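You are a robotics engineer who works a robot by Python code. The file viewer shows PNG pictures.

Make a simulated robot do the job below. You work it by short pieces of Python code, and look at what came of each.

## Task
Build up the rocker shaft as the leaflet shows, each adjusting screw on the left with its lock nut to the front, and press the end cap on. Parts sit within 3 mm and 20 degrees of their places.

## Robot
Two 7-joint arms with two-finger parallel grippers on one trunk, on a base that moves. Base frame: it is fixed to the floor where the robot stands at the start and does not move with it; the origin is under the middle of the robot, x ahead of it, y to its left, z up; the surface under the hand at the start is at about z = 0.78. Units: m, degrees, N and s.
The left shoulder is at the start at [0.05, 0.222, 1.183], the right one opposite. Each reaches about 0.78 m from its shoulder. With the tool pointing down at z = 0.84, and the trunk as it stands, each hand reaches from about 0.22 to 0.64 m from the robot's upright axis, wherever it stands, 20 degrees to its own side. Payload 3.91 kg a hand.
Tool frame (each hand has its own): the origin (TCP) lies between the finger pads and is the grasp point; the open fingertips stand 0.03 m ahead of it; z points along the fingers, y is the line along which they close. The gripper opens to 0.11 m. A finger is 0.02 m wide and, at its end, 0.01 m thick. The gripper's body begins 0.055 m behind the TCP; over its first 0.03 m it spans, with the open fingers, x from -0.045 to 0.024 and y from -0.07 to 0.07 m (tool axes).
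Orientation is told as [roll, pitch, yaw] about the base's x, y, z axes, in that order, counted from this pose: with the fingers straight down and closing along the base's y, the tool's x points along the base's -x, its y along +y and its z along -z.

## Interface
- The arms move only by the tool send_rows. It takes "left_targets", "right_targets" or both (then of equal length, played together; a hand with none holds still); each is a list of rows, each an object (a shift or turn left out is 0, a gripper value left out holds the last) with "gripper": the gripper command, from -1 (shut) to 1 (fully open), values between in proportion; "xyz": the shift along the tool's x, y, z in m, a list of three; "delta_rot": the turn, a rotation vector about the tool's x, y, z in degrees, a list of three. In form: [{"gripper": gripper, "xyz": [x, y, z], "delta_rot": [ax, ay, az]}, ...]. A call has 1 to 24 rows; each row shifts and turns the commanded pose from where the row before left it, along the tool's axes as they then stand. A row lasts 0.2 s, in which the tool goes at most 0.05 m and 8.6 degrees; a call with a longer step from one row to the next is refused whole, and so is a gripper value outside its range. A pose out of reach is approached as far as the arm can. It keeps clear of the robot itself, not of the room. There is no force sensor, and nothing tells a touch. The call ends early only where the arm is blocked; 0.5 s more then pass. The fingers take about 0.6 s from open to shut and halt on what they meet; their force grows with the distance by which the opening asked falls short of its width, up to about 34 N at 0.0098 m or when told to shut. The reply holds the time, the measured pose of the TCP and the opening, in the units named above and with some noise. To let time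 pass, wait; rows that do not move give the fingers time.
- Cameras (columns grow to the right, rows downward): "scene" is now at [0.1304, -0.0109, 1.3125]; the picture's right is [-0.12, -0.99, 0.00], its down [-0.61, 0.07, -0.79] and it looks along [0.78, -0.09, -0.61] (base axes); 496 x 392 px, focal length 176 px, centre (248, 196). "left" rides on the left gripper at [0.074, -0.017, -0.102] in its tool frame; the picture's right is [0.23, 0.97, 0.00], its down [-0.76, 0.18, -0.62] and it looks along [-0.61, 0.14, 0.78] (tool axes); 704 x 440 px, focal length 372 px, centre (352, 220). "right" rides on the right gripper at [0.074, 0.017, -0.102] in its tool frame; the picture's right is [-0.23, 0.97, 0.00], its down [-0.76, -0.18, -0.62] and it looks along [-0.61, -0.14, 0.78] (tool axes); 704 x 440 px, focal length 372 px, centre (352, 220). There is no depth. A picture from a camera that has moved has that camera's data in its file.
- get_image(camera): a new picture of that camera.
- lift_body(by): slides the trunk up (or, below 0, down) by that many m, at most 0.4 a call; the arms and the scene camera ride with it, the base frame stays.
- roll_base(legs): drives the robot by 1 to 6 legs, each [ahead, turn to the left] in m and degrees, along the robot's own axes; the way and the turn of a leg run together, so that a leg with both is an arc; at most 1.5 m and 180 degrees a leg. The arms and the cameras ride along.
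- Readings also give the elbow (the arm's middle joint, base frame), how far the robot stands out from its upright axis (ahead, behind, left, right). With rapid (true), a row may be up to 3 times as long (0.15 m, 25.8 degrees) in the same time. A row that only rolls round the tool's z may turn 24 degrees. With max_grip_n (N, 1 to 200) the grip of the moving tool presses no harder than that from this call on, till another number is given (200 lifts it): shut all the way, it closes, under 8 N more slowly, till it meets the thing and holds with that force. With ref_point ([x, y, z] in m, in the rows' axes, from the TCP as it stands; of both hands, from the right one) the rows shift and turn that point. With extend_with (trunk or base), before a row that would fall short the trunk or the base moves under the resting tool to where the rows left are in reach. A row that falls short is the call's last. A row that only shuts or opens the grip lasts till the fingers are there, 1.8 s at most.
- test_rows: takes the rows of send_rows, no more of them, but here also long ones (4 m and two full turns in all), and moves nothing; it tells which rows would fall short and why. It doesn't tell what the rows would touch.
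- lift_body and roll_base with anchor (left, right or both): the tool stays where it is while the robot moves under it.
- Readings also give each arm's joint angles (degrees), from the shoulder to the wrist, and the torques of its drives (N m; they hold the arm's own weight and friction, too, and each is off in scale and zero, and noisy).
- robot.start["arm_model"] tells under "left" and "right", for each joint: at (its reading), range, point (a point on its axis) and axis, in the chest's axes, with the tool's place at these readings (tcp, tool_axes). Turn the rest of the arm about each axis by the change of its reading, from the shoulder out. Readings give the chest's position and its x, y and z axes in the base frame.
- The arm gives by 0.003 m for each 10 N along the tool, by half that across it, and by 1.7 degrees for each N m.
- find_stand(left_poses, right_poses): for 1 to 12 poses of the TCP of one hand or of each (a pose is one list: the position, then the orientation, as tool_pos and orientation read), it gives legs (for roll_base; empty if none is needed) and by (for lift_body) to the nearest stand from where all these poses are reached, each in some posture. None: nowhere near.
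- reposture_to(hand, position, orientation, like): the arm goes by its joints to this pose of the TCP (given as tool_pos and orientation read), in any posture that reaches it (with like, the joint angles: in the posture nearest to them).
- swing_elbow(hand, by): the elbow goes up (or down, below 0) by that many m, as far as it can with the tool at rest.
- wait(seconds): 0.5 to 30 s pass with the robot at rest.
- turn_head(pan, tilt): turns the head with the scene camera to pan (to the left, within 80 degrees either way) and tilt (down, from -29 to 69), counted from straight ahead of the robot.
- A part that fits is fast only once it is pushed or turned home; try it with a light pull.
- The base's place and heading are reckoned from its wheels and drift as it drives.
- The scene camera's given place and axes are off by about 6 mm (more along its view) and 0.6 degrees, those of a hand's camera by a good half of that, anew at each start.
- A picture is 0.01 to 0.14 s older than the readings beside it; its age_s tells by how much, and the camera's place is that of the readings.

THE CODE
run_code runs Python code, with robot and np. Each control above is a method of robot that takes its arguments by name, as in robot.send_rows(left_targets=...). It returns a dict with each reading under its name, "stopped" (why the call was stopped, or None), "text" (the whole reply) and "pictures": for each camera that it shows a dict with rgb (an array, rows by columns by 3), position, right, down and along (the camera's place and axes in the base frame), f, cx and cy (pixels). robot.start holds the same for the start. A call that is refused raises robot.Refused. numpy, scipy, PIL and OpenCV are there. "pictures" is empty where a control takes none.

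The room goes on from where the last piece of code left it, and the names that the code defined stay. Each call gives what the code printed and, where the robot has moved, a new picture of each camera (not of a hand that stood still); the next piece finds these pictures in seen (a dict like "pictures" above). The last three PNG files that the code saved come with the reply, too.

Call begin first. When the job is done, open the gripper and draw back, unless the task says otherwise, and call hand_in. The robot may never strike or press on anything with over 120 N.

Request:
begin()

```text
The code runs in /workdir/runs/start0.
time_s: 0.0
left_tool_pos: [0.3668, 0.1688, 1.1639]
left_orientation: [-0.1, -0.1, 0.1]
left_opening: 0.11
left_joint angles: [106.4, 44.9, -75.5, 111.4, -68.7, 109.3, -108.3]
left_joint torques: [9.43, -0.79, 4.53, -1.87, 0.15, -0.05, -0.03]
left_elbow: [0.2613, 0.4173, 1.2505]
right_tool_pos: [0.378, -0.1419, 1.2511]
right_orientation: [0.0, 0.0, -0.1]
right_opening: 0.1101
right_joint angles: [119.1, 34.8, -77.4, 94.9, -61.1, 115.2, -110.6]
right_joint torques: [10.05, -1.12, 5.96, -2.51, -0.06, 0.03, 0.08]
right_elbow: [0.2684, -0.3761, 1.3129]
trunk travel left (down, up): [-0.425, 0.057]
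robot x, y, heading: [-0.002, 0.0037, 0.0]
stands out: [0.423, 0.293, 0.484, 0.443]
chest position: [0.0006, -0.0001, 1.1828]
chest axes: [[1.0, 0.0, 0.0], [0.0, 1.0, 0.0], [0.0, 0.0, 1.0]]
head pan, tilt: [-6.9, 37.8]
at 0 s; pictures: scene, right, left
```

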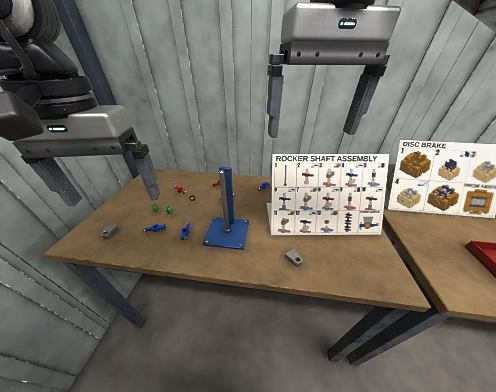

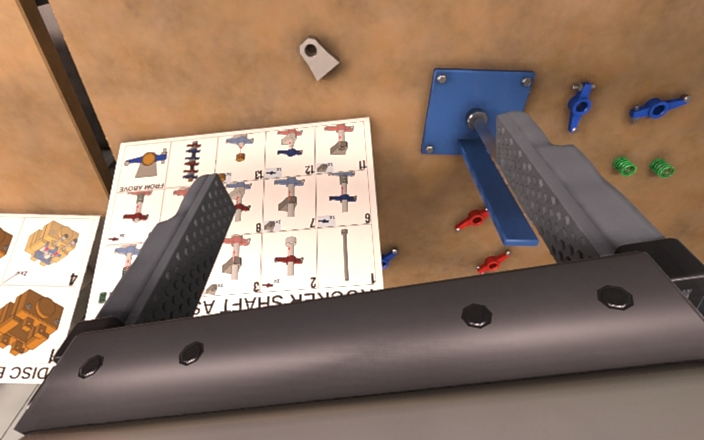

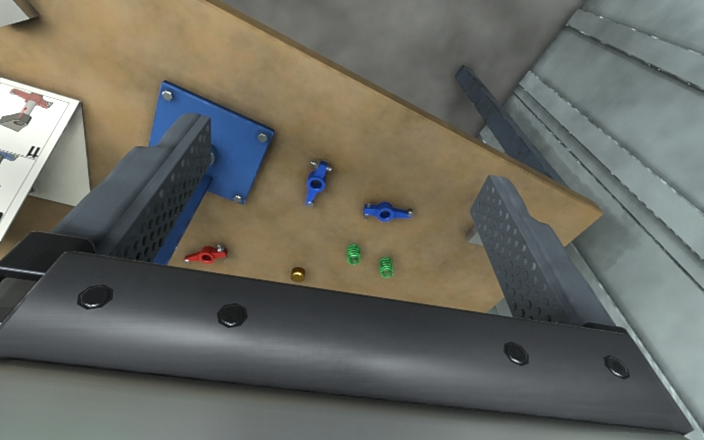

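```python
from PIL import Image
import json
s=robot.start
for k,v in s.items():
    if k!='pictures': print(k, v if k!='text' else '')
for c,p in s['pictures'].items():
    print(c,{k:v for k,v in p.items() if k!='rgb'})
im=Image.fromarray(s['pictures']['scene']['rgb']).crop((80,140,400,300)).resize((1600,800),Image.LANCZOS); im.save('a.png')
im=Image.fromarray(s['pictures']['right']['rgb']).crop((80,100,400,320)).rotate(180).resize((1600,1100),Image.LANCZOS); im.save('b.png')
```

```text
stopped None
text 
time_s 0.0
left_tool_pos [0.3668, 0.1688, 1.1639]
left_orientation [-0.1, -0.1, 0.1]
left_opening 0.11
left_joint angles [106.4, 44.9, -75.5, 111.4, -68.7, 109.3, -108.3]
left_joint torques [9.43, -0.79, 4.53, -1.87, 0.15, -0.05, -0.03]
left_elbow [0.2613, 0.4173, 1.2505]
right_tool_pos [0.378, -0.1419, 1.2511]
right_orientation [0.0, 0.0, -0.1]
right_opening 0.1101
right_joint angles [119.1, 34.8, -77.4, 94.9, -61.1, 115.2, -110.6]
right_joint torques [10.05, -1.12, 5.96, -2.51, -0.06, 0.03, 0.08]
right_elbow [0.2684, -0.3761, 1.3129]
trunk travel left (down, up) [-0.425, 0.057]
robot x, y, heading [-0.002, 0.0037, 0.0]
stands out [0.423, 0.293, 0.484, 0.443]
chest position [0.0006, -0.0001, 1.1828]
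chest axes [[1.0, 0.0, 0.0], [0.0, 1.0, 0.0], [0.0, 0.0, 1.0]]
head pan, tilt [-6.9, 37.8]
arm_model {'left': {'at': [106.36, 44.91, -75.49, 111.43, -68.69, 109.31, -108.27], 'range': [[-66.0, 170.0], [-23.0, 147.0], [-147.0, 147.0], [2.0, 144.0], [-164.0, 164.0], [-115.0, 115.0], [-172.0, 172.0]], 'point': [[0.05, 0.1578, 0.0], [0.05, 0.2222, 0.0], [0.1107, 0.2853, 0.0178], [0.2639, 0.4186, 0.068], [0.3082, 0.3442, 0.1053], [0.3663, 0.1687, 0.17], [0.3663, 0.1687, 0.115]], 'axis': [[0.0, -1.0, 0.0], [-0.2816, 0.0, 0.9595], [-0.6796, -0.706, -0.1994], [0.4424, -0.1775, -0.8791], [-0.2965, 0.8962, -0.3301], [0.9493, 0.3144, 0.0008], [-0.0006, -0.0008, 1.0]], 'slides': [False, False, False, False, False, False, False], 'tcp': [0.3664, 0.1688, -0.02], 'tool_axes': [[-1.0, -0.001, -0.0006], [-0.001, 1.0, 0.0008], [0.0006, 0.0008, -1.0]]}, 'right': {'at': [119.08, 34.85, -77.4, 94.91, -61.11, 115.16, -110.55], 'range': [[-66.0, 170.0], [-23.0, 147.0], [-147.0, 147.0], [2.0, 144.0], [-164.0, 164.0], [-115.0, 115.0], [-172.0, 172.0]], 'point': [[0.05, -0.1578, 0.0], [0.05, -0.2222, 0.0], [0.114, -0.2733, 0.0356], [0.2711, -0.3763, 0.1279], [0.3154, -0.3082, 0.1759], [0.3777, -0.1424, 0.2593], [0.3777, -0.1423, 0.2043]], 'axis': [[0.0, -1.0, 0.0], [0.4861, 0.0, -0.8739], [0.7172, -0.5714, 0.3989], [-0.5833, -0.179, 0.7923], [0.3185, 0.8469, 0.4259], [-0.936, 0.3519, 0.0002], [0.0001, 0.0008, -1.0]], 'slides': [False, False, False, False, False, False, False], 'tcp': [0.3778, -0.1422, 0.0693], 'tool_axes': [[-1.0, 0.0009, -0.0001], [0.0009, 1.0, 0.0008], [0.0001, 0.0008, -1.0]]}}
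scene {'position': array([ 0.1304, -0.0109,  1.3125]), 'right': array([-0.1198, -0.9928,  0.    ]), 'down': array([-0.6085,  0.0734, -0.7901]), 'along': array([ 0.7844, -0.0946, -0.6129]), 'f': 176.5, 'cx': 248.0, 'cy': 196.0, 'age_s': 0.108}
right {'position': array([ 0.3023, -0.1267,  1.3539]), 'right': array([2.288e-01, 9.734e-01, 3.000e-04]), 'down': array([ 0.761 , -0.179 ,  0.6235]), 'along': array([ 0.6071, -0.1425, -0.7818]), 'f': 371.8, 'cx': 352.0, 'cy': 220.0, 'age_s': 0.124}
left {'position': array([0.2935, 0.1511, 1.2662]), 'right': array([-0.2275,  0.9738,  0.0014]), 'down': array([0.7613, 0.1769, 0.6239]), 'along': array([ 0.6072,  0.1429, -0.7815]), 'f': 371.8, 'cx': 352.0, 'cy': 220.0, 'age_s': 0.12}
at 0 s; pictures: a.png, b.png
```

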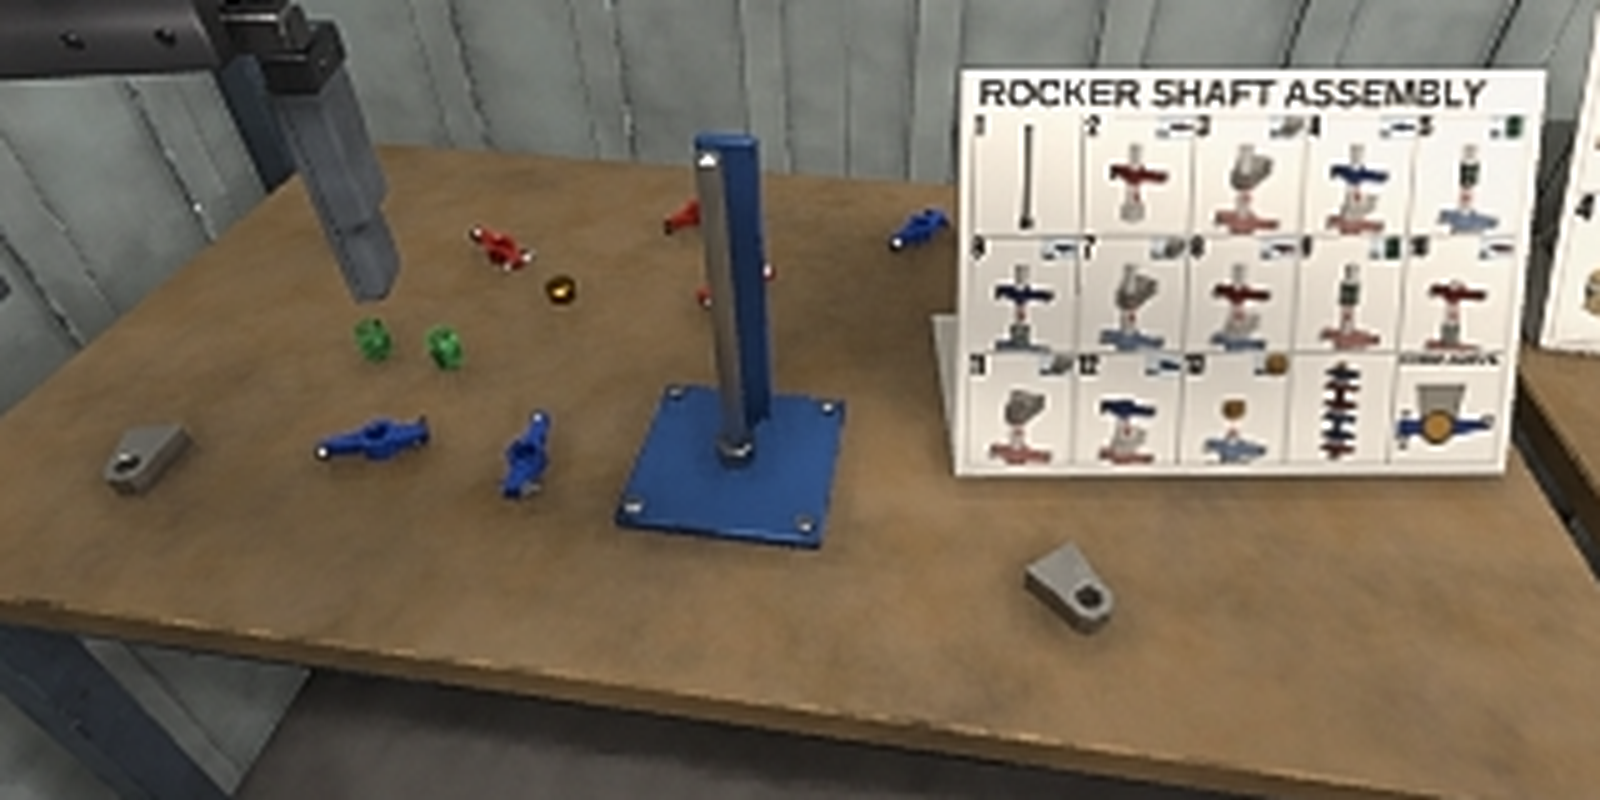

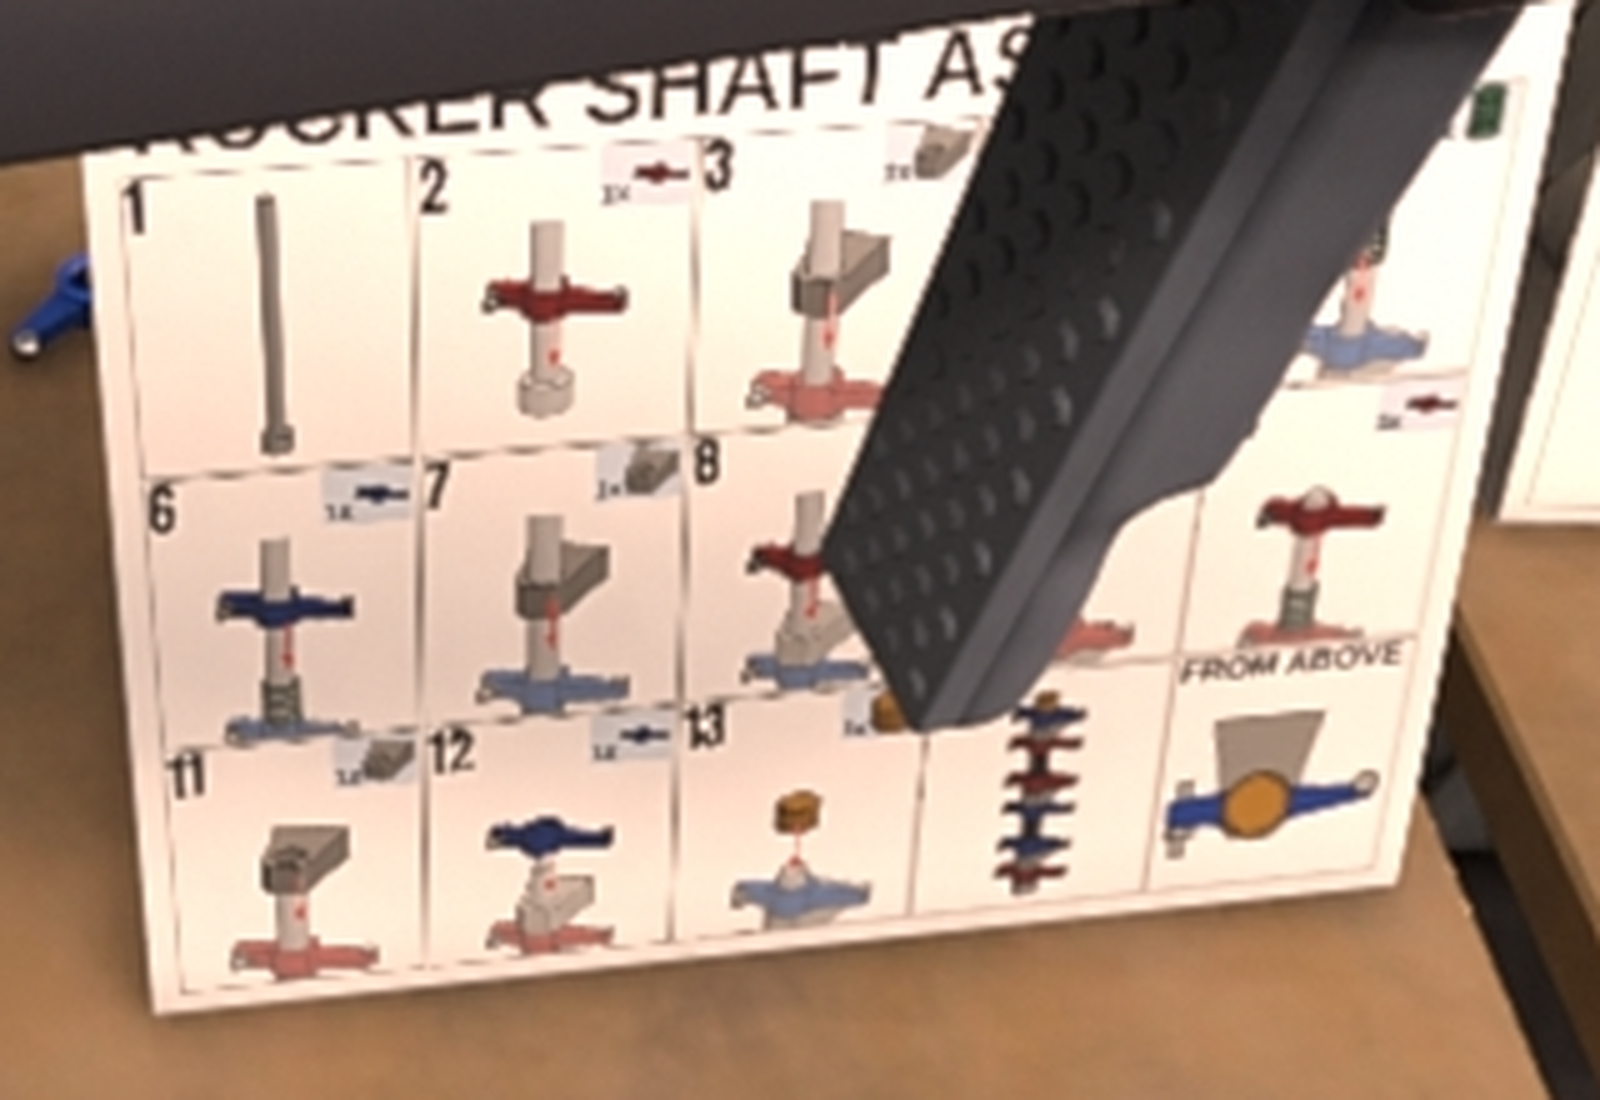

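```python
from scipy.spatial.transform import Rotation as Rot
import cv2, time
R0=np.diag([-1.,1,-1])
def ori2R(o): return Rot.from_euler('xyz',o,degrees=True).as_matrix()@R0
def R2ori(R): return Rot.from_matrix(R@R0.T).as_euler('xyz',degrees=True)
def ray(p,u,v):
    d=p['along']+p['right']*(u-p['cx'])/p['f']+p['down']*(v-p['cy'])/p['f']
    return np.array(p['position']),d/np.linalg.norm(d)
def bp(p,u,v,z):
    o,d=ray(p,u,v); return o+d*(z-o[2])/d[2]
def proj(p,X):
    d=np.array(X)-p['position']; w=d@p['along']
    return np.array([p['cx']+p['f']*(d@p['right'])/w, p['cy']+p['f']*(d@p['down'])/w]).T
def tri(obs):
    A=np.zeros((3,3));b=np.zeros(3)
    for p,u,v in obs:
        o,d=ray(p,u,v);M=np.eye(3)-np.outer(d,d);A+=M;b+=M@o
    X=np.linalg.solve(A,b)
    return X,[np.round(proj(p,X)-[u,v],1) for p,u,v in obs]
np.set_printoptions(precision=4,suppress=True,linewidth=150)
P=s['pictures']
def sc(u,v): return (80+u/5,140+v/5)
for n,(u,v) in dict(red1=(505,248),red2=(690,215),blue3=(925,225),cap=(560,290),sp1=(372,342),sp2=(444,348),blue1=(378,438),blue2=(528,458),ped1=(128,462),ped2=(1088,595),shaftbase=(735,455),c1=(618,520),c2=(820,545),c3=(845,400),c4=(668,388),leafL=(957,475),leafR=(1505,475),leafB=(935,318),tab1=(0,600),tab2=(1430,800)).items():
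    print(n,bp(P['scene'],*sc(u,v),0.79))
print('blue1',tri([(P['left'],386,212),(P['right'],655,108),(P['scene'],*sc(378,436))]))
print('blue2',tri([(P['left'],316,184),(P['right'],581,105),(P['scene'],*sc(528,457))]))
print('top',tri([(P['right'],520,242),(P['scene'],*sc(725,137))]))
print('leaf top L',tri([(P['right'],384,300),(P['scene'],*sc(962,72))]))
```

```text
red1 [0.8923 0.2392 0.79  ]
red2 [0.9307 0.0539 0.79  ]
blue3 [ 0.882  -0.1915  0.79  ]
cap [0.8156 0.175  0.79  ]
sp1 [0.7598 0.3307 0.79  ]
sp2 [0.744  0.2656 0.79  ]
blue1 [0.6417 0.2927 0.79  ]
blue2 [0.6067 0.1726 0.79  ]
ped1 [0.6392 0.475  0.79  ]
ped2 [ 0.4419 -0.2137  0.79  ]
shaftbase [0.5907 0.015  0.79  ]
c1 [0.5401 0.0996 0.79  ]
c2 [ 0.5019 -0.0417  0.79  ]
c3 [ 0.6389 -0.0764  0.79  ]
c4 [0.6703 0.0685 0.79  ]
leafL [ 0.5511 -0.1502  0.79  ]
leafR [ 0.5017 -0.5593  0.79  ]
leafB [ 0.7324 -0.1711  0.79  ]
tab1 [0.5242 0.4986 0.79  ]
tab2 [ 0.2979 -0.3574  0.79  ]
blue1 (array([0.6305, 0.2844, 0.7972]), [array([-0.9,  0.1]), array([3.8, 1.6]), array([0.8, 1.1])])
blue2 (array([0.5981, 0.168 , 0.7993]), [array([-0., -2.]), array([1.6, 2.1]), array([0.4, 0.2])])
top (array([ 0.6218, -0.0022,  1.0435]), [array([4.4, 2.2]), array([1.3, 1. ])])
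leaf top L (array([ 0.6742, -0.1662,  1.0541]), [array([5.1, 2.3]), array([1.8, 1. ])])
at 0 s; pictures: none, as the robot has not moved
```

```python
r=robot.get_image(camera='scene'); print({k:v for k,v in r.items() if k not in('pictures',)})
last=dict(s)
def upd(r):
    global last
    for k,v in r.items():
        if k!='pictures': last[k]=v
    return r
def pose(h): return np.array(last[h+'_tool_pos']),ori2R(last[h+'_orientation'])
def mkrows(p0,Ra,p1,Rb,step=0.04,astep=7.5,grip=None,nmin=1):
    rv=Rot.from_matrix(Ra.T@Rb).as_rotvec()
    n=max(nmin,int(np.ceil(np.linalg.norm(p1-p0)/step)),int(np.ceil(np.degrees(np.linalg.norm(rv))/astep)))
    rows=[];R=Ra.copy()
    for i in range(n):
        row={'xyz':[float(x) for x in R.T@((p1-p0)/n)],'delta_rot':[float(x) for x in np.degrees(rv/n)]}
        if grip is not None: row['gripper']=grip
        rows.append(row);R=R@Rot.from_rotvec(rv/n).as_matrix()
    return rows
def test(h,p1,o):
    Rb=o if np.ndim(o)==2 else ori2R(o)
    p0,Ra=pose(h)
    r=robot.test_rows(**{h+'_targets':mkrows(p0,Ra,np.array(p1,float),Rb,step=0.1,astep=15)})
    return r['text']
print(test('right',[0.46,-0.33,1.03],[0,-40,-7]))
```

```text
{'stopped': None, 'text': 'taken', 'taken': ''}
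every row is in reach
at 0 s; pictures: scene
```

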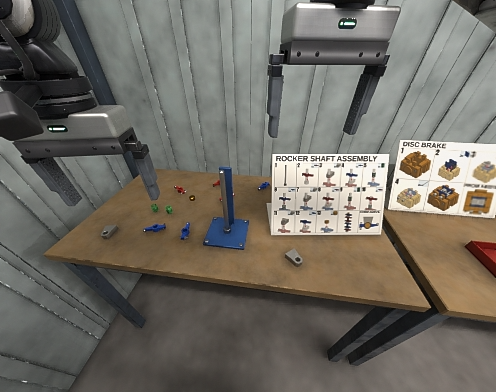

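```python
def send(h,rows,**kw):
    r=None
    for i in range(0,len(rows),24):
        r=upd(robot.send_rows(**{h+'_targets':rows[i:i+24]},**kw))
        if r['stopped']: print('STOPPED',r['stopped']); break
    return r
def move(h,p1,o=None,step=0.04,astep=7.5,grip=None,nmin=1,quiet=False,**kw):
    p0,Ra=pose(h)
    Rb=Ra if o is None else (o if np.ndim(o)==2 else ori2R(o))
    p1=np.array(p1,float)
    r=send(h,mkrows(p0,Ra,p1,Rb,step,astep,grip,nmin),**kw)
    p,R=pose(h)
    if not quiet: print(h,'at',p,last[h+'_orientation'],'err mm',np.round((p-p1)*1000,1),'deg',round(np.degrees(Rot.from_matrix(R.T@Rb).magnitude()),2),'open',last[h+'_opening'])
    return r
shots=[]
def shot(c,tag=''):
    p=robot.get_image(camera=c)['pictures'][c]
    p=dict(p);p['cam']=c;p['tag']=tag
    if c!='scene': p['tool']=pose(c)
    shots.append(p);p['id']=len(shots)-1
    return p
def crop(p,box,k=4,name='a.png',rot=0,grid=0):
    from PIL import ImageDraw
    x0,y0,x1,y1=[int(round(b)) for b in box]
    im=Image.fromarray(p['rgb']).crop((x0,y0,x1,y1)).resize(((x1-x0)*k,(y1-y0)*k),Image.BICUBIC)
    if grid:
        d=ImageDraw.Draw(im)
        for x in range((x0//grid+1)*grid,x1,grid):
            d.line([((x-x0)*k,0),((x-x0)*k,12)],fill=(255,255,0));d.text(((x-x0)*k+2,12),str(x),fill=(255,255,0))
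        for y in range((y0//grid+1)*grid,y1,grid):
            d.line([(0,(y-y0)*k),(12,(y-y0)*k)],fill=(255,255,0));d.text((14,(y-y0)*k-5),str(y),fill=(255,255,0))
    if rot: im=im.rotate(rot,expand=True)
    if name: im.save(name)
    return im
r=move('right',[0.44,-0.33,1.05],[0,-40,-7])
print(r['text'])
p=shot('right','leaflet')
crop(p,(0,0,704,440),2,'a.png',180)
```

```text
right at [ 0.4418 -0.3305  1.0508] [-0.3, -39.9, -6.6] err mm [ 1.8 -0.5  0.8] deg 0.33 open 0.1101
time_s: 2.1
left_tool_pos: [0.3668, 0.169, 1.1639]
left_orientation: [-0.1, -0.1, 0.1]
left_opening: 0.11
left_joint angles: [106.4, 44.9, -75.4, 111.3, -68.6, 109.4, -108.3]
left_joint torques: [9.42, -1.06, 4.17, -1.8, 0.1, -0.04, -0.05]
left_elbow: [0.2613, 0.4173, 1.2505]
right_tool_pos: [0.4418, -0.3305, 1.0508]
right_orientation: [-0.3, -39.9, -6.6]
right_opening: 0.1101
right_joint angles: [101.6, 81.8, -99.0, 129.5, -121.2, 68.9, -119.5]
right_joint torques: [6.66, -1.84, 6.95, -0.29, -0.54, -0.2, 0.05]
right_elbow: [0.109, -0.5143, 1.1912]
right joints allow a turn about the tool's z of: [290.0, -50.0]
trunk travel left (down, up): [-0.425, 0.057]
robot x, y, heading: [-0.002, 0.0037, 0.0]
stands out: [0.475, 0.293, 0.484, 0.577]
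chest position: [0.0004, -0.0003, 1.1826]
chest axes: [[1.0, 0.0, 0.0], [0.0, 1.0, -0.0001], [0.0, 0.0001, 1.0]]
head pan, tilt: [-6.9, 37.8]
at 2 s; pictures: scene, right, a.png
```

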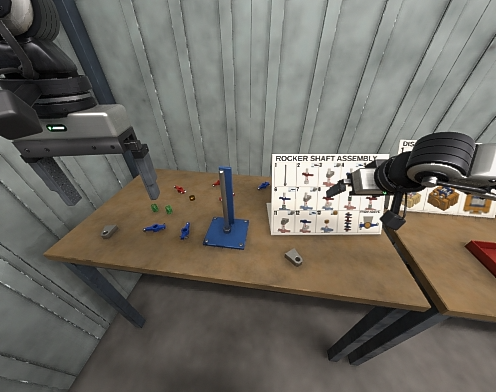

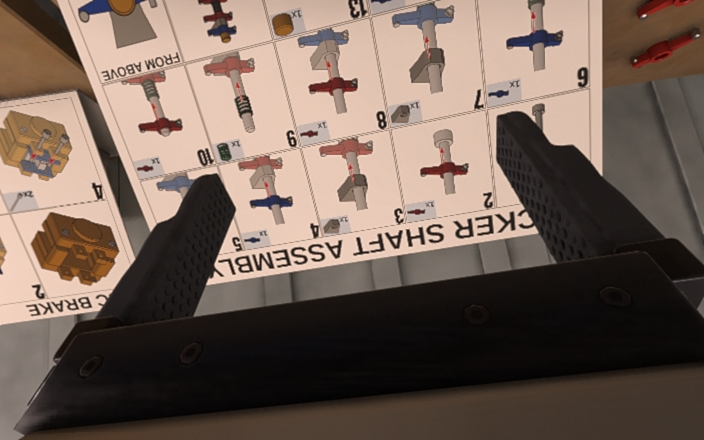

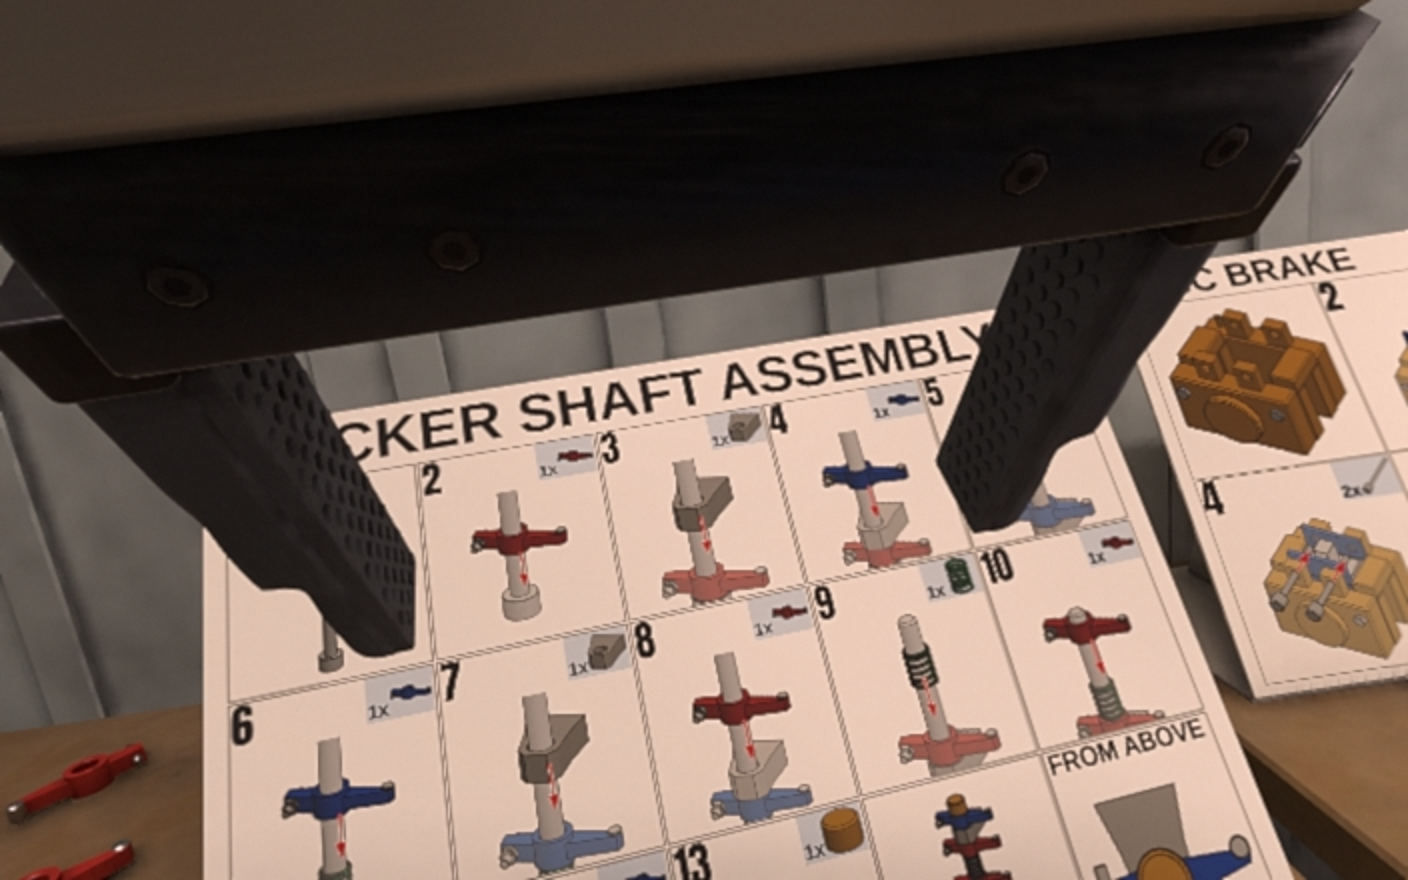

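```python
r=move('right',[0.455,-0.42,0.96],[0,-35,-12])
p=shot('right','leaflet2')
crop(p,(0,0,704,300),2,'a.png',180)
```

```text
right at [ 0.4523 -0.4198  0.9588] [0.1, -35.1, -12.2] err mm [-2.7  0.2 -1.2] deg 0.19 open 0.1101
at 3 s; pictures: scene, right, a.png
```

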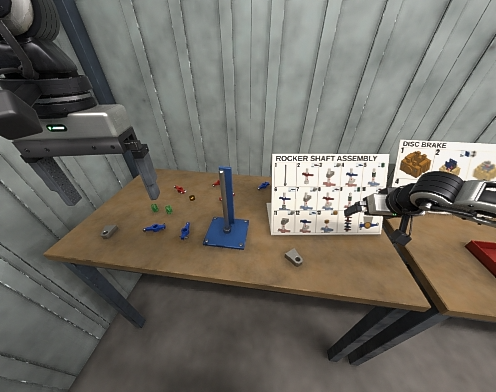

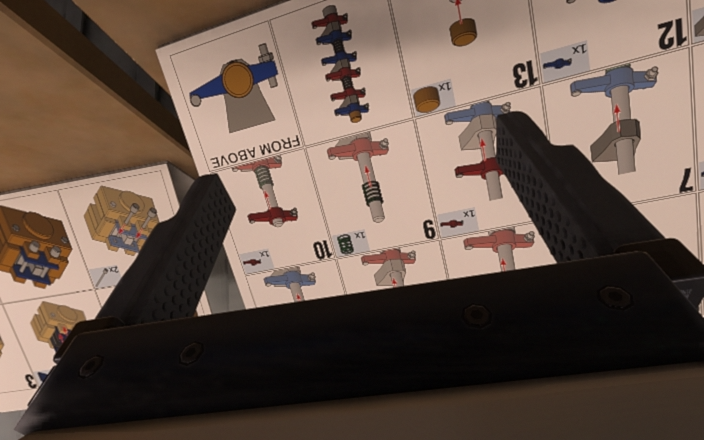

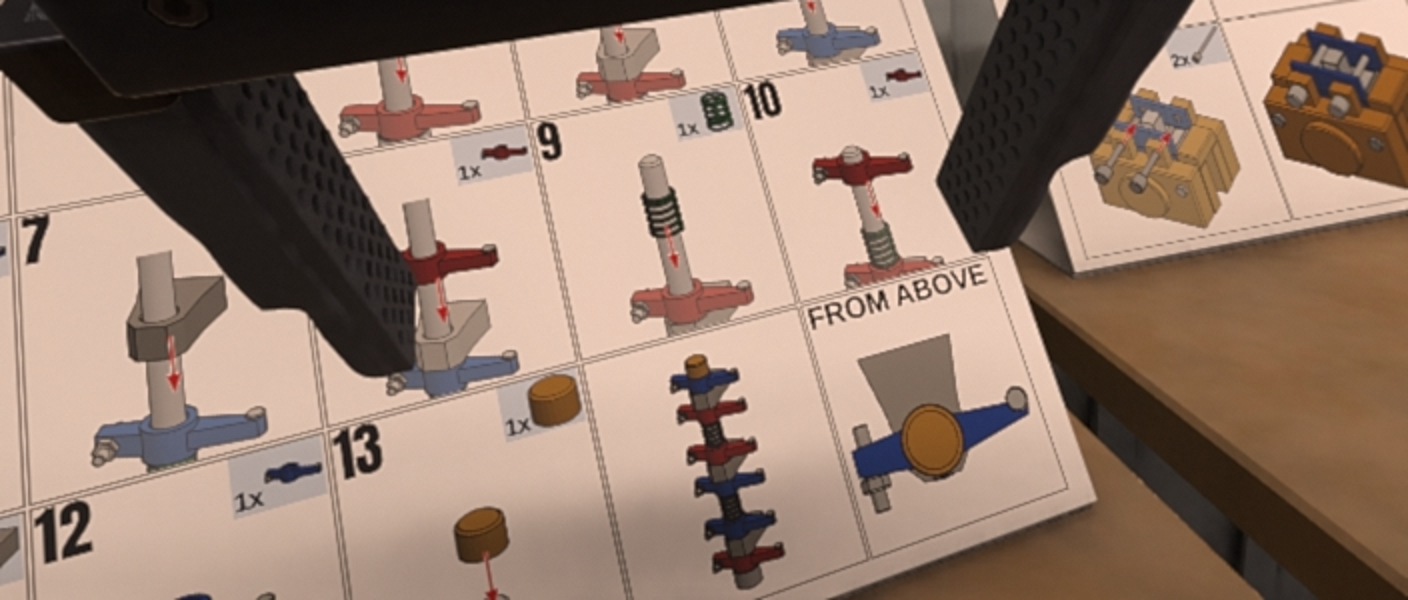

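```python
crop(p,(150,0,400,150),6,'b.png',180)
r=move('right',[0.40,-0.30,1.15],[0,-10,-5])
print(test('left',[0.62,0.25,1.05],[0,-10,0]))
r=move('left',[0.62,0.25,1.05],[0,-10,0])
p=shot('left','survey1')
crop(p,(0,0,704,300),2,'a.png',180)
```

```text
right at [ 0.4007 -0.2983  1.1518] [0.4, -10.0, -5.0] err mm [0.7 1.7 1.8] deg 0.4 open 0.1101
every row is in reach
left at [0.6186 0.2509 1.0483] [0.1, -9.6, 0.1] err mm [-1.4  0.9 -1.7] deg 0.43 open 0.11
at 7 s; pictures: scene, right, left, b.png, a.png
```

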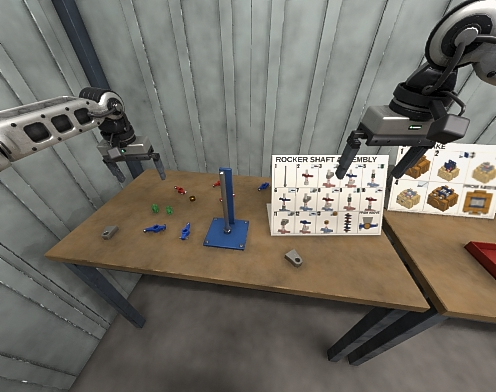

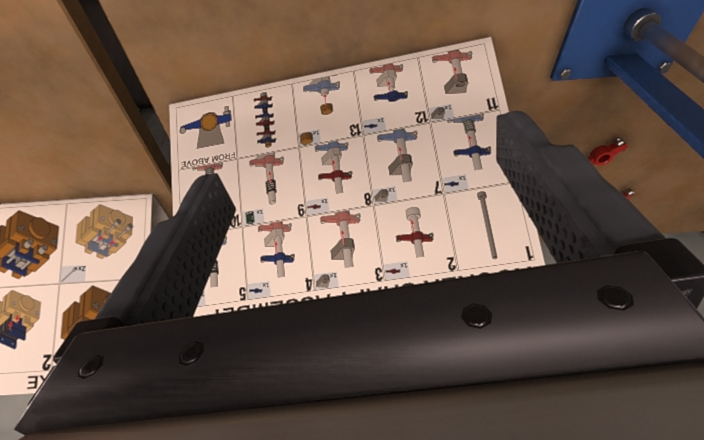

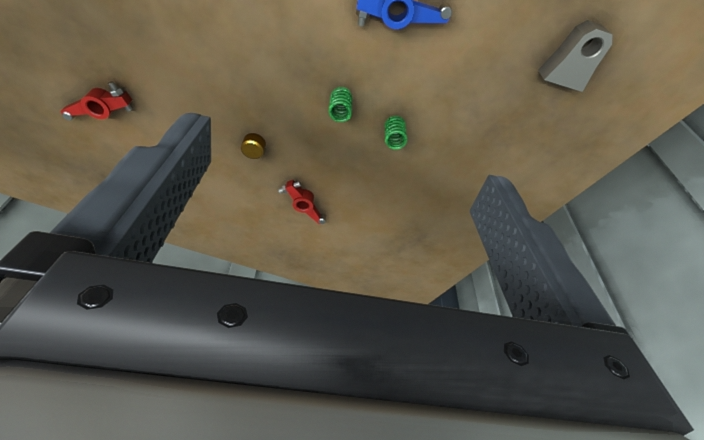

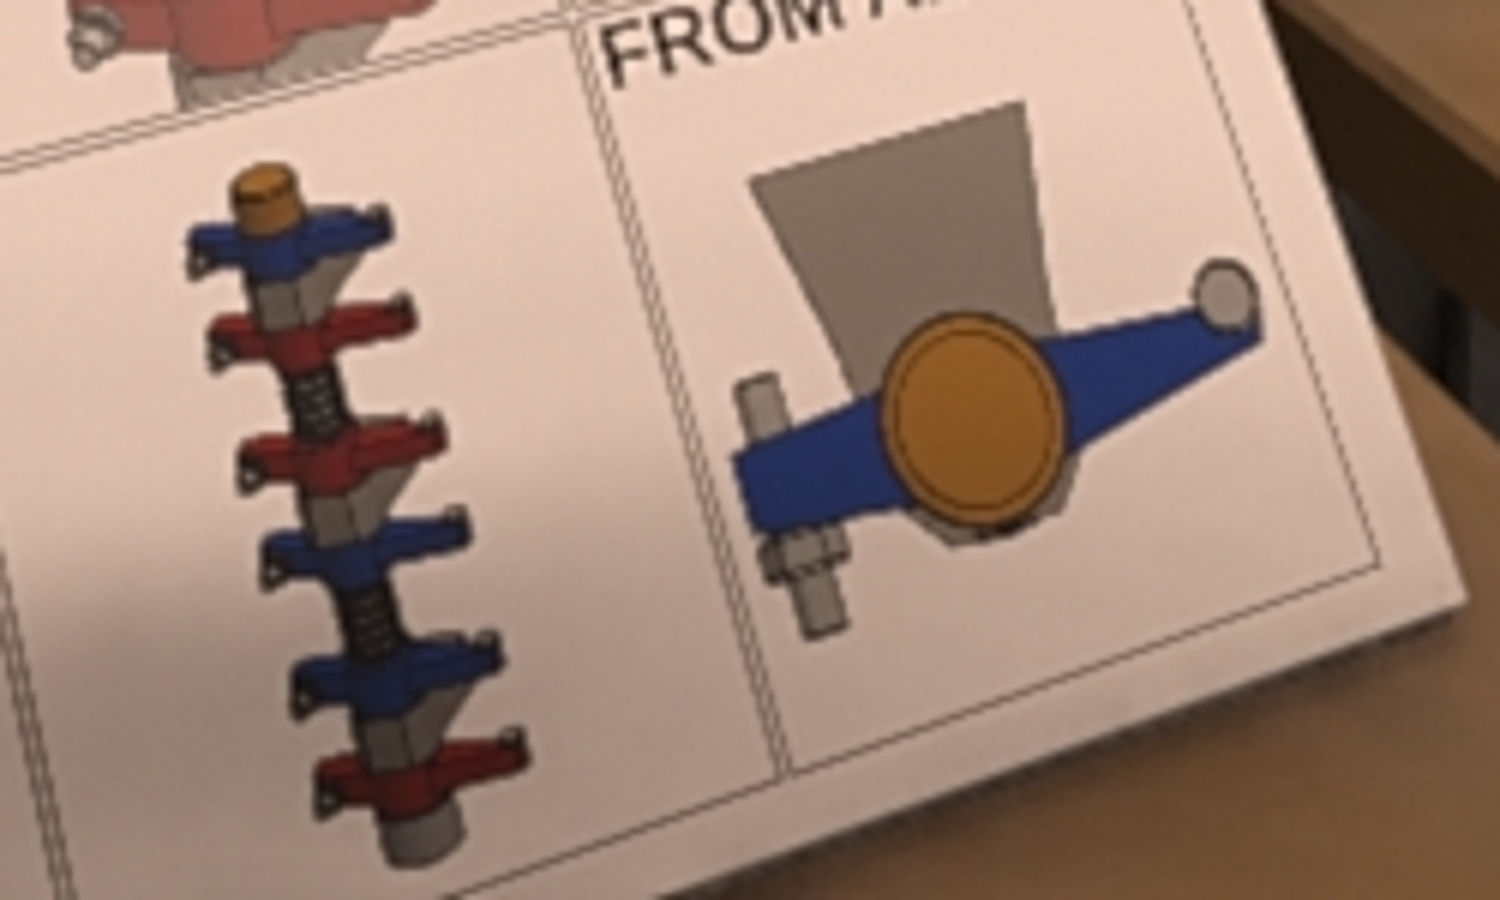

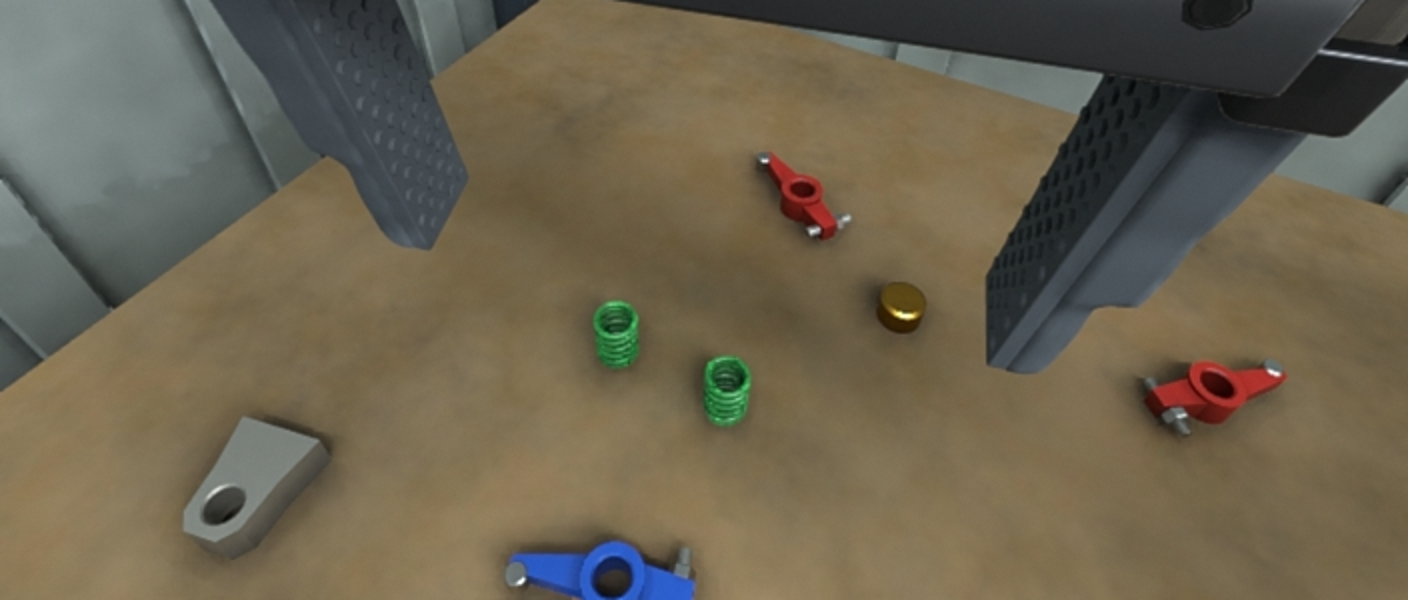

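```python
print(test('right',[0.66,-0.16,1.22],[0,-15,-10]))
r=move('right',[0.45,-0.2,1.24],[0,-15,-10])
r=move('right',[0.66,-0.16,1.22],[0,-15,-10])
p=shot('right','survey2')
crop(p,(0,0,704,300),2,'a.png',180)
```

```text
right hand would fall short: row 4 (row 4: the arm is stretched; short by 0.024 m and 1.0 degrees; no clear posture reaches the last pose from here; it does with the base 0.1 m ahead and 0.0 to the left; it does with the tool turned by [16.0, -24.0, 6.0] degrees about the base axes; with extend_with the robot looks for a place from which the rows are in reach)
right at [ 0.4512 -0.202   1.2368] [-0.1, -14.5, -10.1] err mm [ 1.2 -2.  -3.2] deg 0.52 open 0.1101
right at [ 0.6382 -0.1661  1.2234] [0.0, -15.2, -10.1] err mm [-21.8  -6.1   3.4] deg 0.22 open 0.1101
at 11 s; pictures: scene, right, a.png
```

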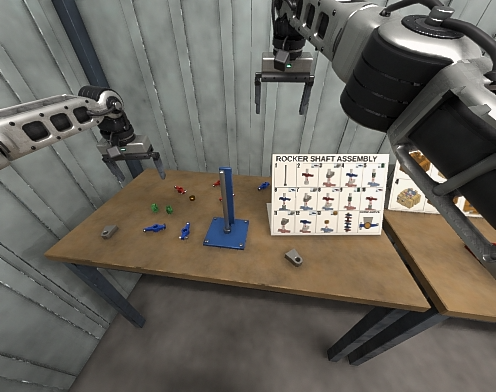

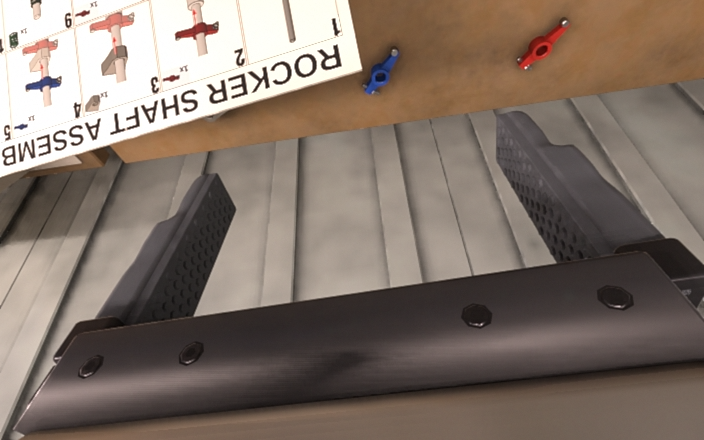

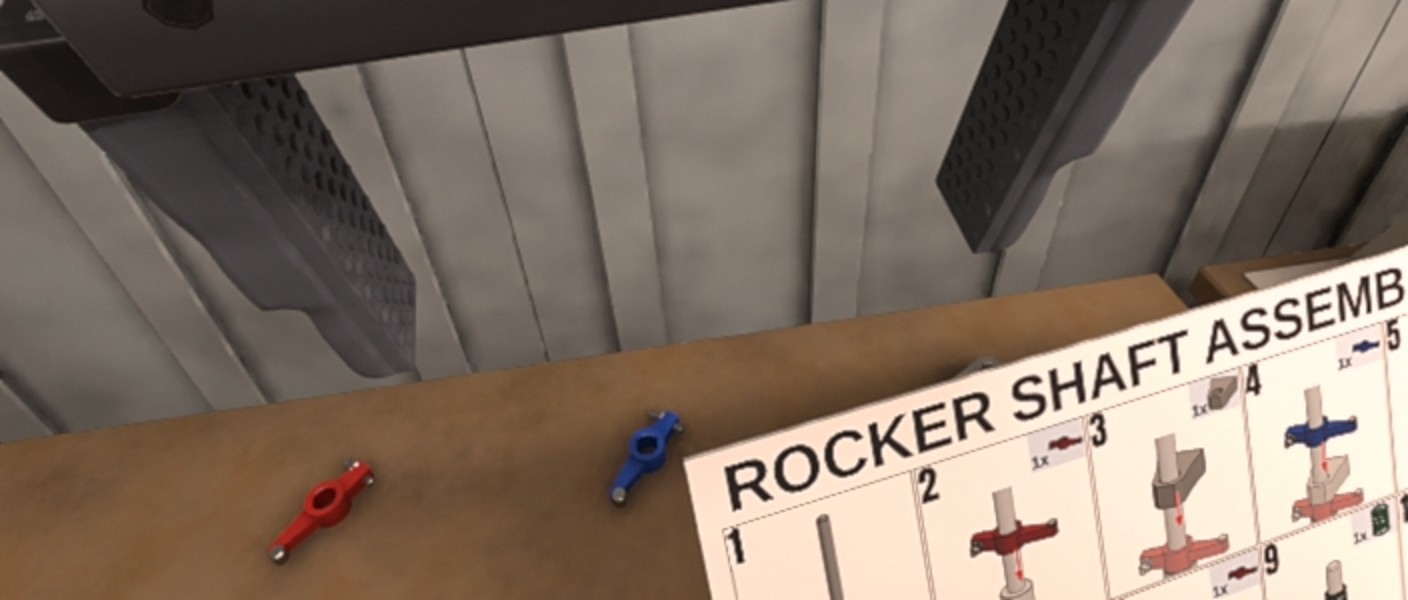

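```python
print('ped3?',bp(p,212,118,0.8))
print('blue3',bp(p,381,77,0.8),'red2',bp(p,541,50,0.8))
print('table back',bp(p,125,163,0.78),bp(p,700,80,0.78))
print('leaf top-left',tri([(p,361,71),(P['scene'],*sc(962,72))]))
q=P['scene']
for n,(u,v) in dict(fl=(44,255),fr=(430,308),bl=(146,169),legL=(140,326),legR=(332,362),legR2=(353,364)).items():
    print(n,bp(q,u,v,0.78 if 'leg' not in n else 0))
r=move('right',[0.40,-0.25,1.22],[0,0,0])
r=move('left',[0.40,0.25,1.20],[0,0,0])
r=upd(robot.turn_head(pan=0,tilt=69))
p=shot('scene')
crop(p,(0,0,496,392),2,'a.png')
```

```text
ped3? [ 0.8199 -0.4631  0.8   ]
blue3 [ 0.8666 -0.1905  0.8   ] red2 [0.9242 0.0352 0.8   ]
table back [ 0.8444 -0.6857  0.78  ] [1.1108 0.2906 0.78  ]
leaf top-left (array([ 0.698 , -0.1706,  1.0462]), [array([ 5.7, -0.8]), array([1.2, 0.1])])
fl [0.5672 0.6433 0.78  ]
fr [ 0.2617 -0.5231  0.78  ]
bl [1.155  0.4955 0.78  ]
legL [0.5802 0.6119 0.    ]
legR [ 0.2805 -0.493   0.    ]
legR2 [ 0.2592 -0.6026  0.    ]
right at [ 0.3969 -0.2507  1.2204] [0.0, -0.3, -0.1] err mm [-3.1 -0.7  0.4] deg 0.32 open 0.1101
left at [0.3985 0.2513 1.1979] [0.3, -0.3, 0.1] err mm [-1.5  1.3 -2.1] deg 0.44 open 0.11
at 16 s; pictures: scene, right, left, a.png
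```

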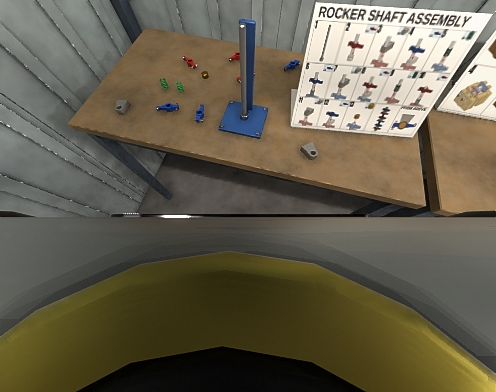

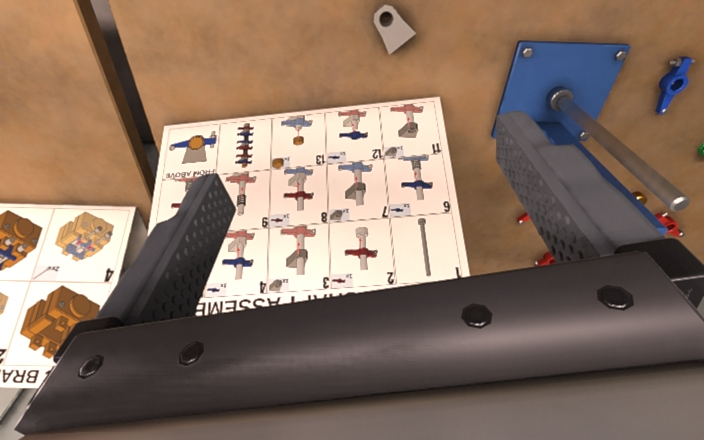

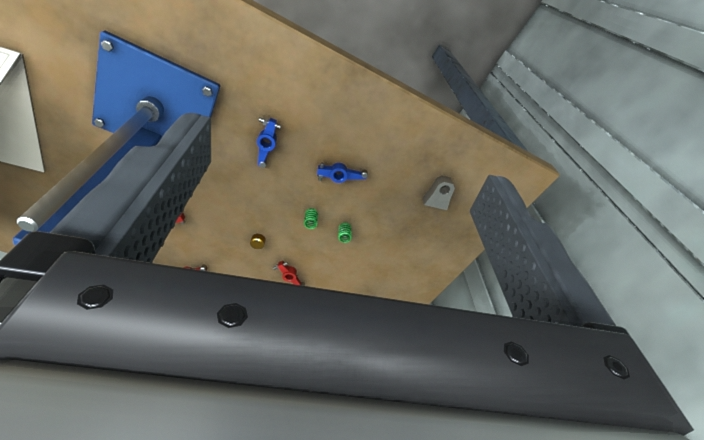

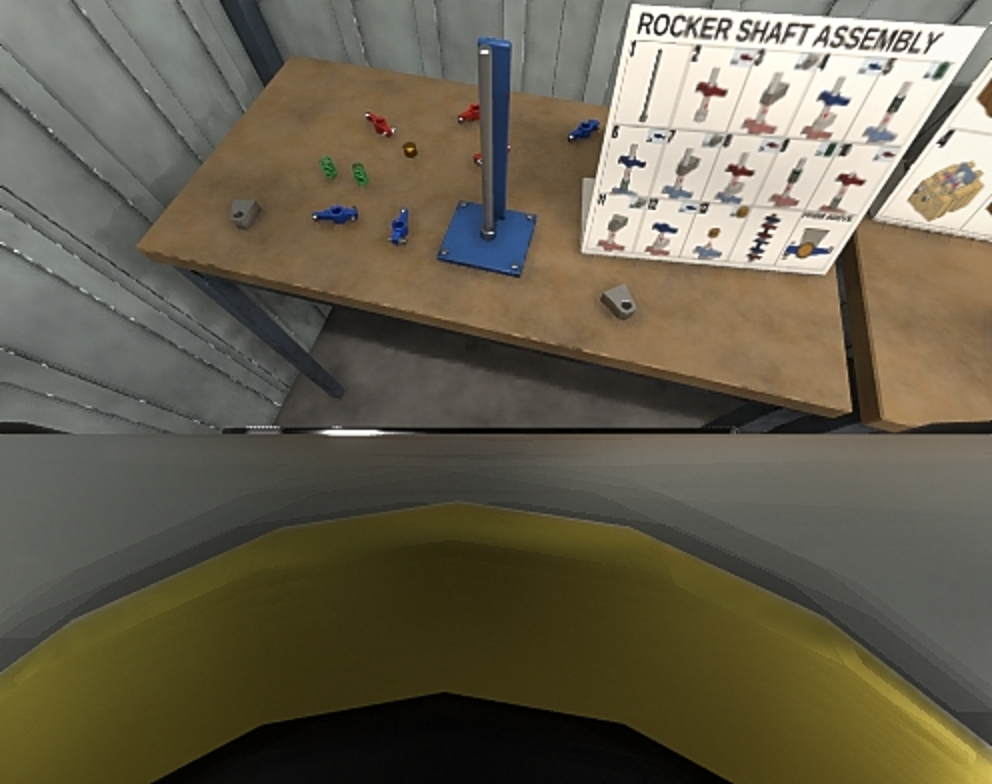

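```python
r=upd(robot.turn_head(pan=0,tilt=42))
print(test('left',[0.30,0.48,1.05],[0,-15,-100]))
print(test('left',[0.30,0.48,1.05],[0,-15,-80]))
print(test('left',[0.30,0.48,1.05],[0,0,-60]))
print(test('right',[0.20,-0.48,1.05],[0,-15,100]))
```

```text
left hand would fall short: row 3, 4, 5, 6, 7 (row 3: joint 7 at its end (1 is at the shoulder); short by 0.024 m and 8.0 degrees; another posture of the arm reaches the last pose; with extend_with the robot looks for a place from which the rows are in reach)
left hand would fall short: row 3, 4, 5, 6 (row 3: joint 7 at its end (1 is at the shoulder); short by 0.03 m and 9.0 degrees; another posture of the arm reaches the last pose; with extend_with the robot looks for a place from which the rows are in reach)
left hand would fall short: row 3, 4, 5 (row 3: joint 6, 7 at its end (1 is at the shoulder); short by 0.027 m and 6.0 degrees; another posture of the arm reaches the last pose; with extend_with the robot looks for a place from which the rows are in reach)
right hand would fall short: row 3, 4, 5, 6, 7 (row 3: joint 7 at its end (1 is at the shoulder); short by 0.023 m and 7.0 degrees; another posture of the arm reaches the last pose; with extend_with the robot looks for a place from which the rows are in reach)
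at 17 s; pictures: scene
```

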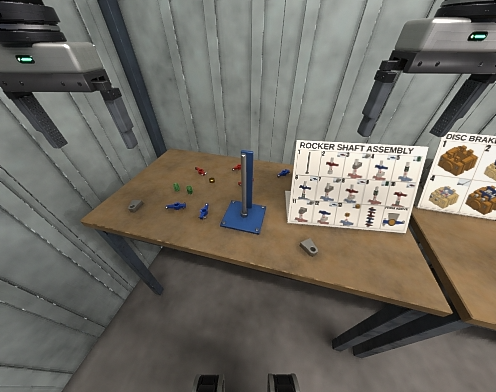

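```python
AM=s['arm_model']
def fk(h,q,full=False):
    m=AM[h];R=np.eye(3);t=np.zeros(3);pts=[];axs=[]
    for i in range(7):
        a=np.array(m['axis'][i]);a=a/np.linalg.norm(a);c=np.array(m['point'][i])
        pts.append(R@c+t);axs.append(R@a)
        Ri=Rot.from_rotvec(a*np.radians(q[i]-m['at'][i])).as_matrix()
        t=t+R@(c-Ri@c);R=R@Ri
    p=R@np.array(m['tcp'])+t;Rt=R@np.array(m['tool_axes']).T
    return (p,Rt,np.array(pts),np.array(axs)) if full else (p,Rt)
def chest():
    return np.array(last['chest position']),np.array(last['chest axes']).T
for h in('left','right'):
    c,C=chest();p_,R_=fk(h,last[h+'_joint angles']);print(c+C@p_,R2ori(C@R_),last[h+'_tool_pos'],last[h+'_orientation'],last[h+'_joint angles'])
def roll(h,deg):
    n=int(np.ceil(abs(deg)/20))
    return send(h,[{'delta_rot':[0,0,deg/n]}]*n)
r=move('left',[0.36,0.30,1.10],[0,0,0])
r=roll('left',-190); print(last['left_orientation'],last['left_joint angles'])
p=shot('left')
```

```text
[0.3983 0.2513 1.1981] [ 0.2701 -0.2319  0.0093] [0.3986, 0.2513, 1.198] [0.4, -0.1, 0.1] [124.2, 53.1, -94.9, 100.7, -65.4, 108.0, -129.4]
[ 0.3979 -0.2494  1.2192] [-0.039  -0.2738  0.0362] [0.3975, -0.2506, 1.2203] [0.0, -0.2, -0.1] [129.8, 51.4, -99.1, 97.8, -62.2, 108.2, -131.1]
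left at [0.361  0.2992 1.1003] [-0.3, -0.2, 0.0] err mm [ 1.  -0.8  0.3] deg 0.36 open 0.11
[0.4, 0.2, -169.8] [127.1, 69.3, -110.5, 117.5, -72.1, 96.7, 57.1]
at 21 s; pictures: scene, left
```

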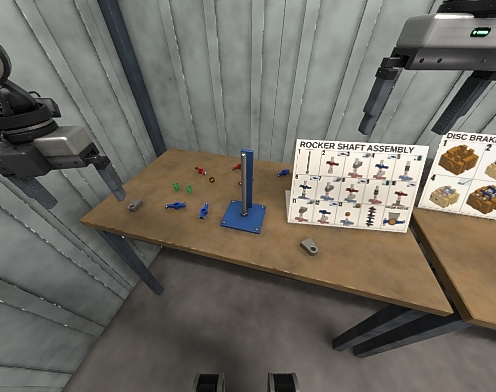

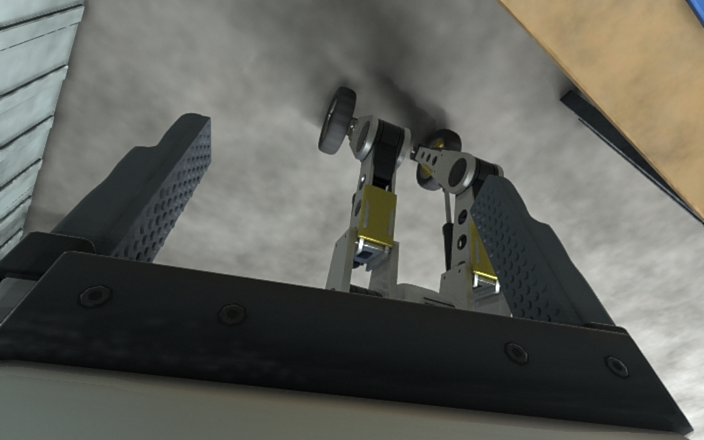

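```python
r=roll('left',-45); print(last['left_orientation'],last['left_joint angles'])
print(test('left',[0.33,0.42,1.02],[0,-22,-130]))
r=move('left',[0.33,0.42,1.02],[0,-22,-130]); print(last['left_joint angles'],last['stands out'])
p=shot('left')
from PIL import ImageDraw
im=crop(p,(0,0,704,440),2,None);d=ImageDraw.Draw(im)
for x in (0,0.1,0.2,0.3):
    pts=[tuple(2*proj(p,[x,0.12,z])) for z in np.arange(0,1.01,0.1)];d.line(pts,fill=(255,0,0))
for z in (0.2,0.4,0.6,0.74,0.78):
    pts=[tuple(2*proj(p,[x,0.12,z])) for x in (0,0.3)];d.line(pts,fill=(0,255,0));d.text(pts[1],str(z))
im.rotate(180).save('a.png')
```

```text
[0.0, -0.3, -125.2] [128.0, 69.1, -112.1, 117.5, -72.1, 96.0, 101.6]
every row is in reach
left at [0.3318 0.4203 1.0172] [0.2, -21.8, -130.1] err mm [ 1.8  0.3 -2.8] deg 0.27 open 0.11
[116.5, 85.6, -116.2, 98.4, -68.3, 99.5, 64.1] [0.446, 0.293, 0.572, 0.509]
at 23 s; pictures: scene, left, a.png
```

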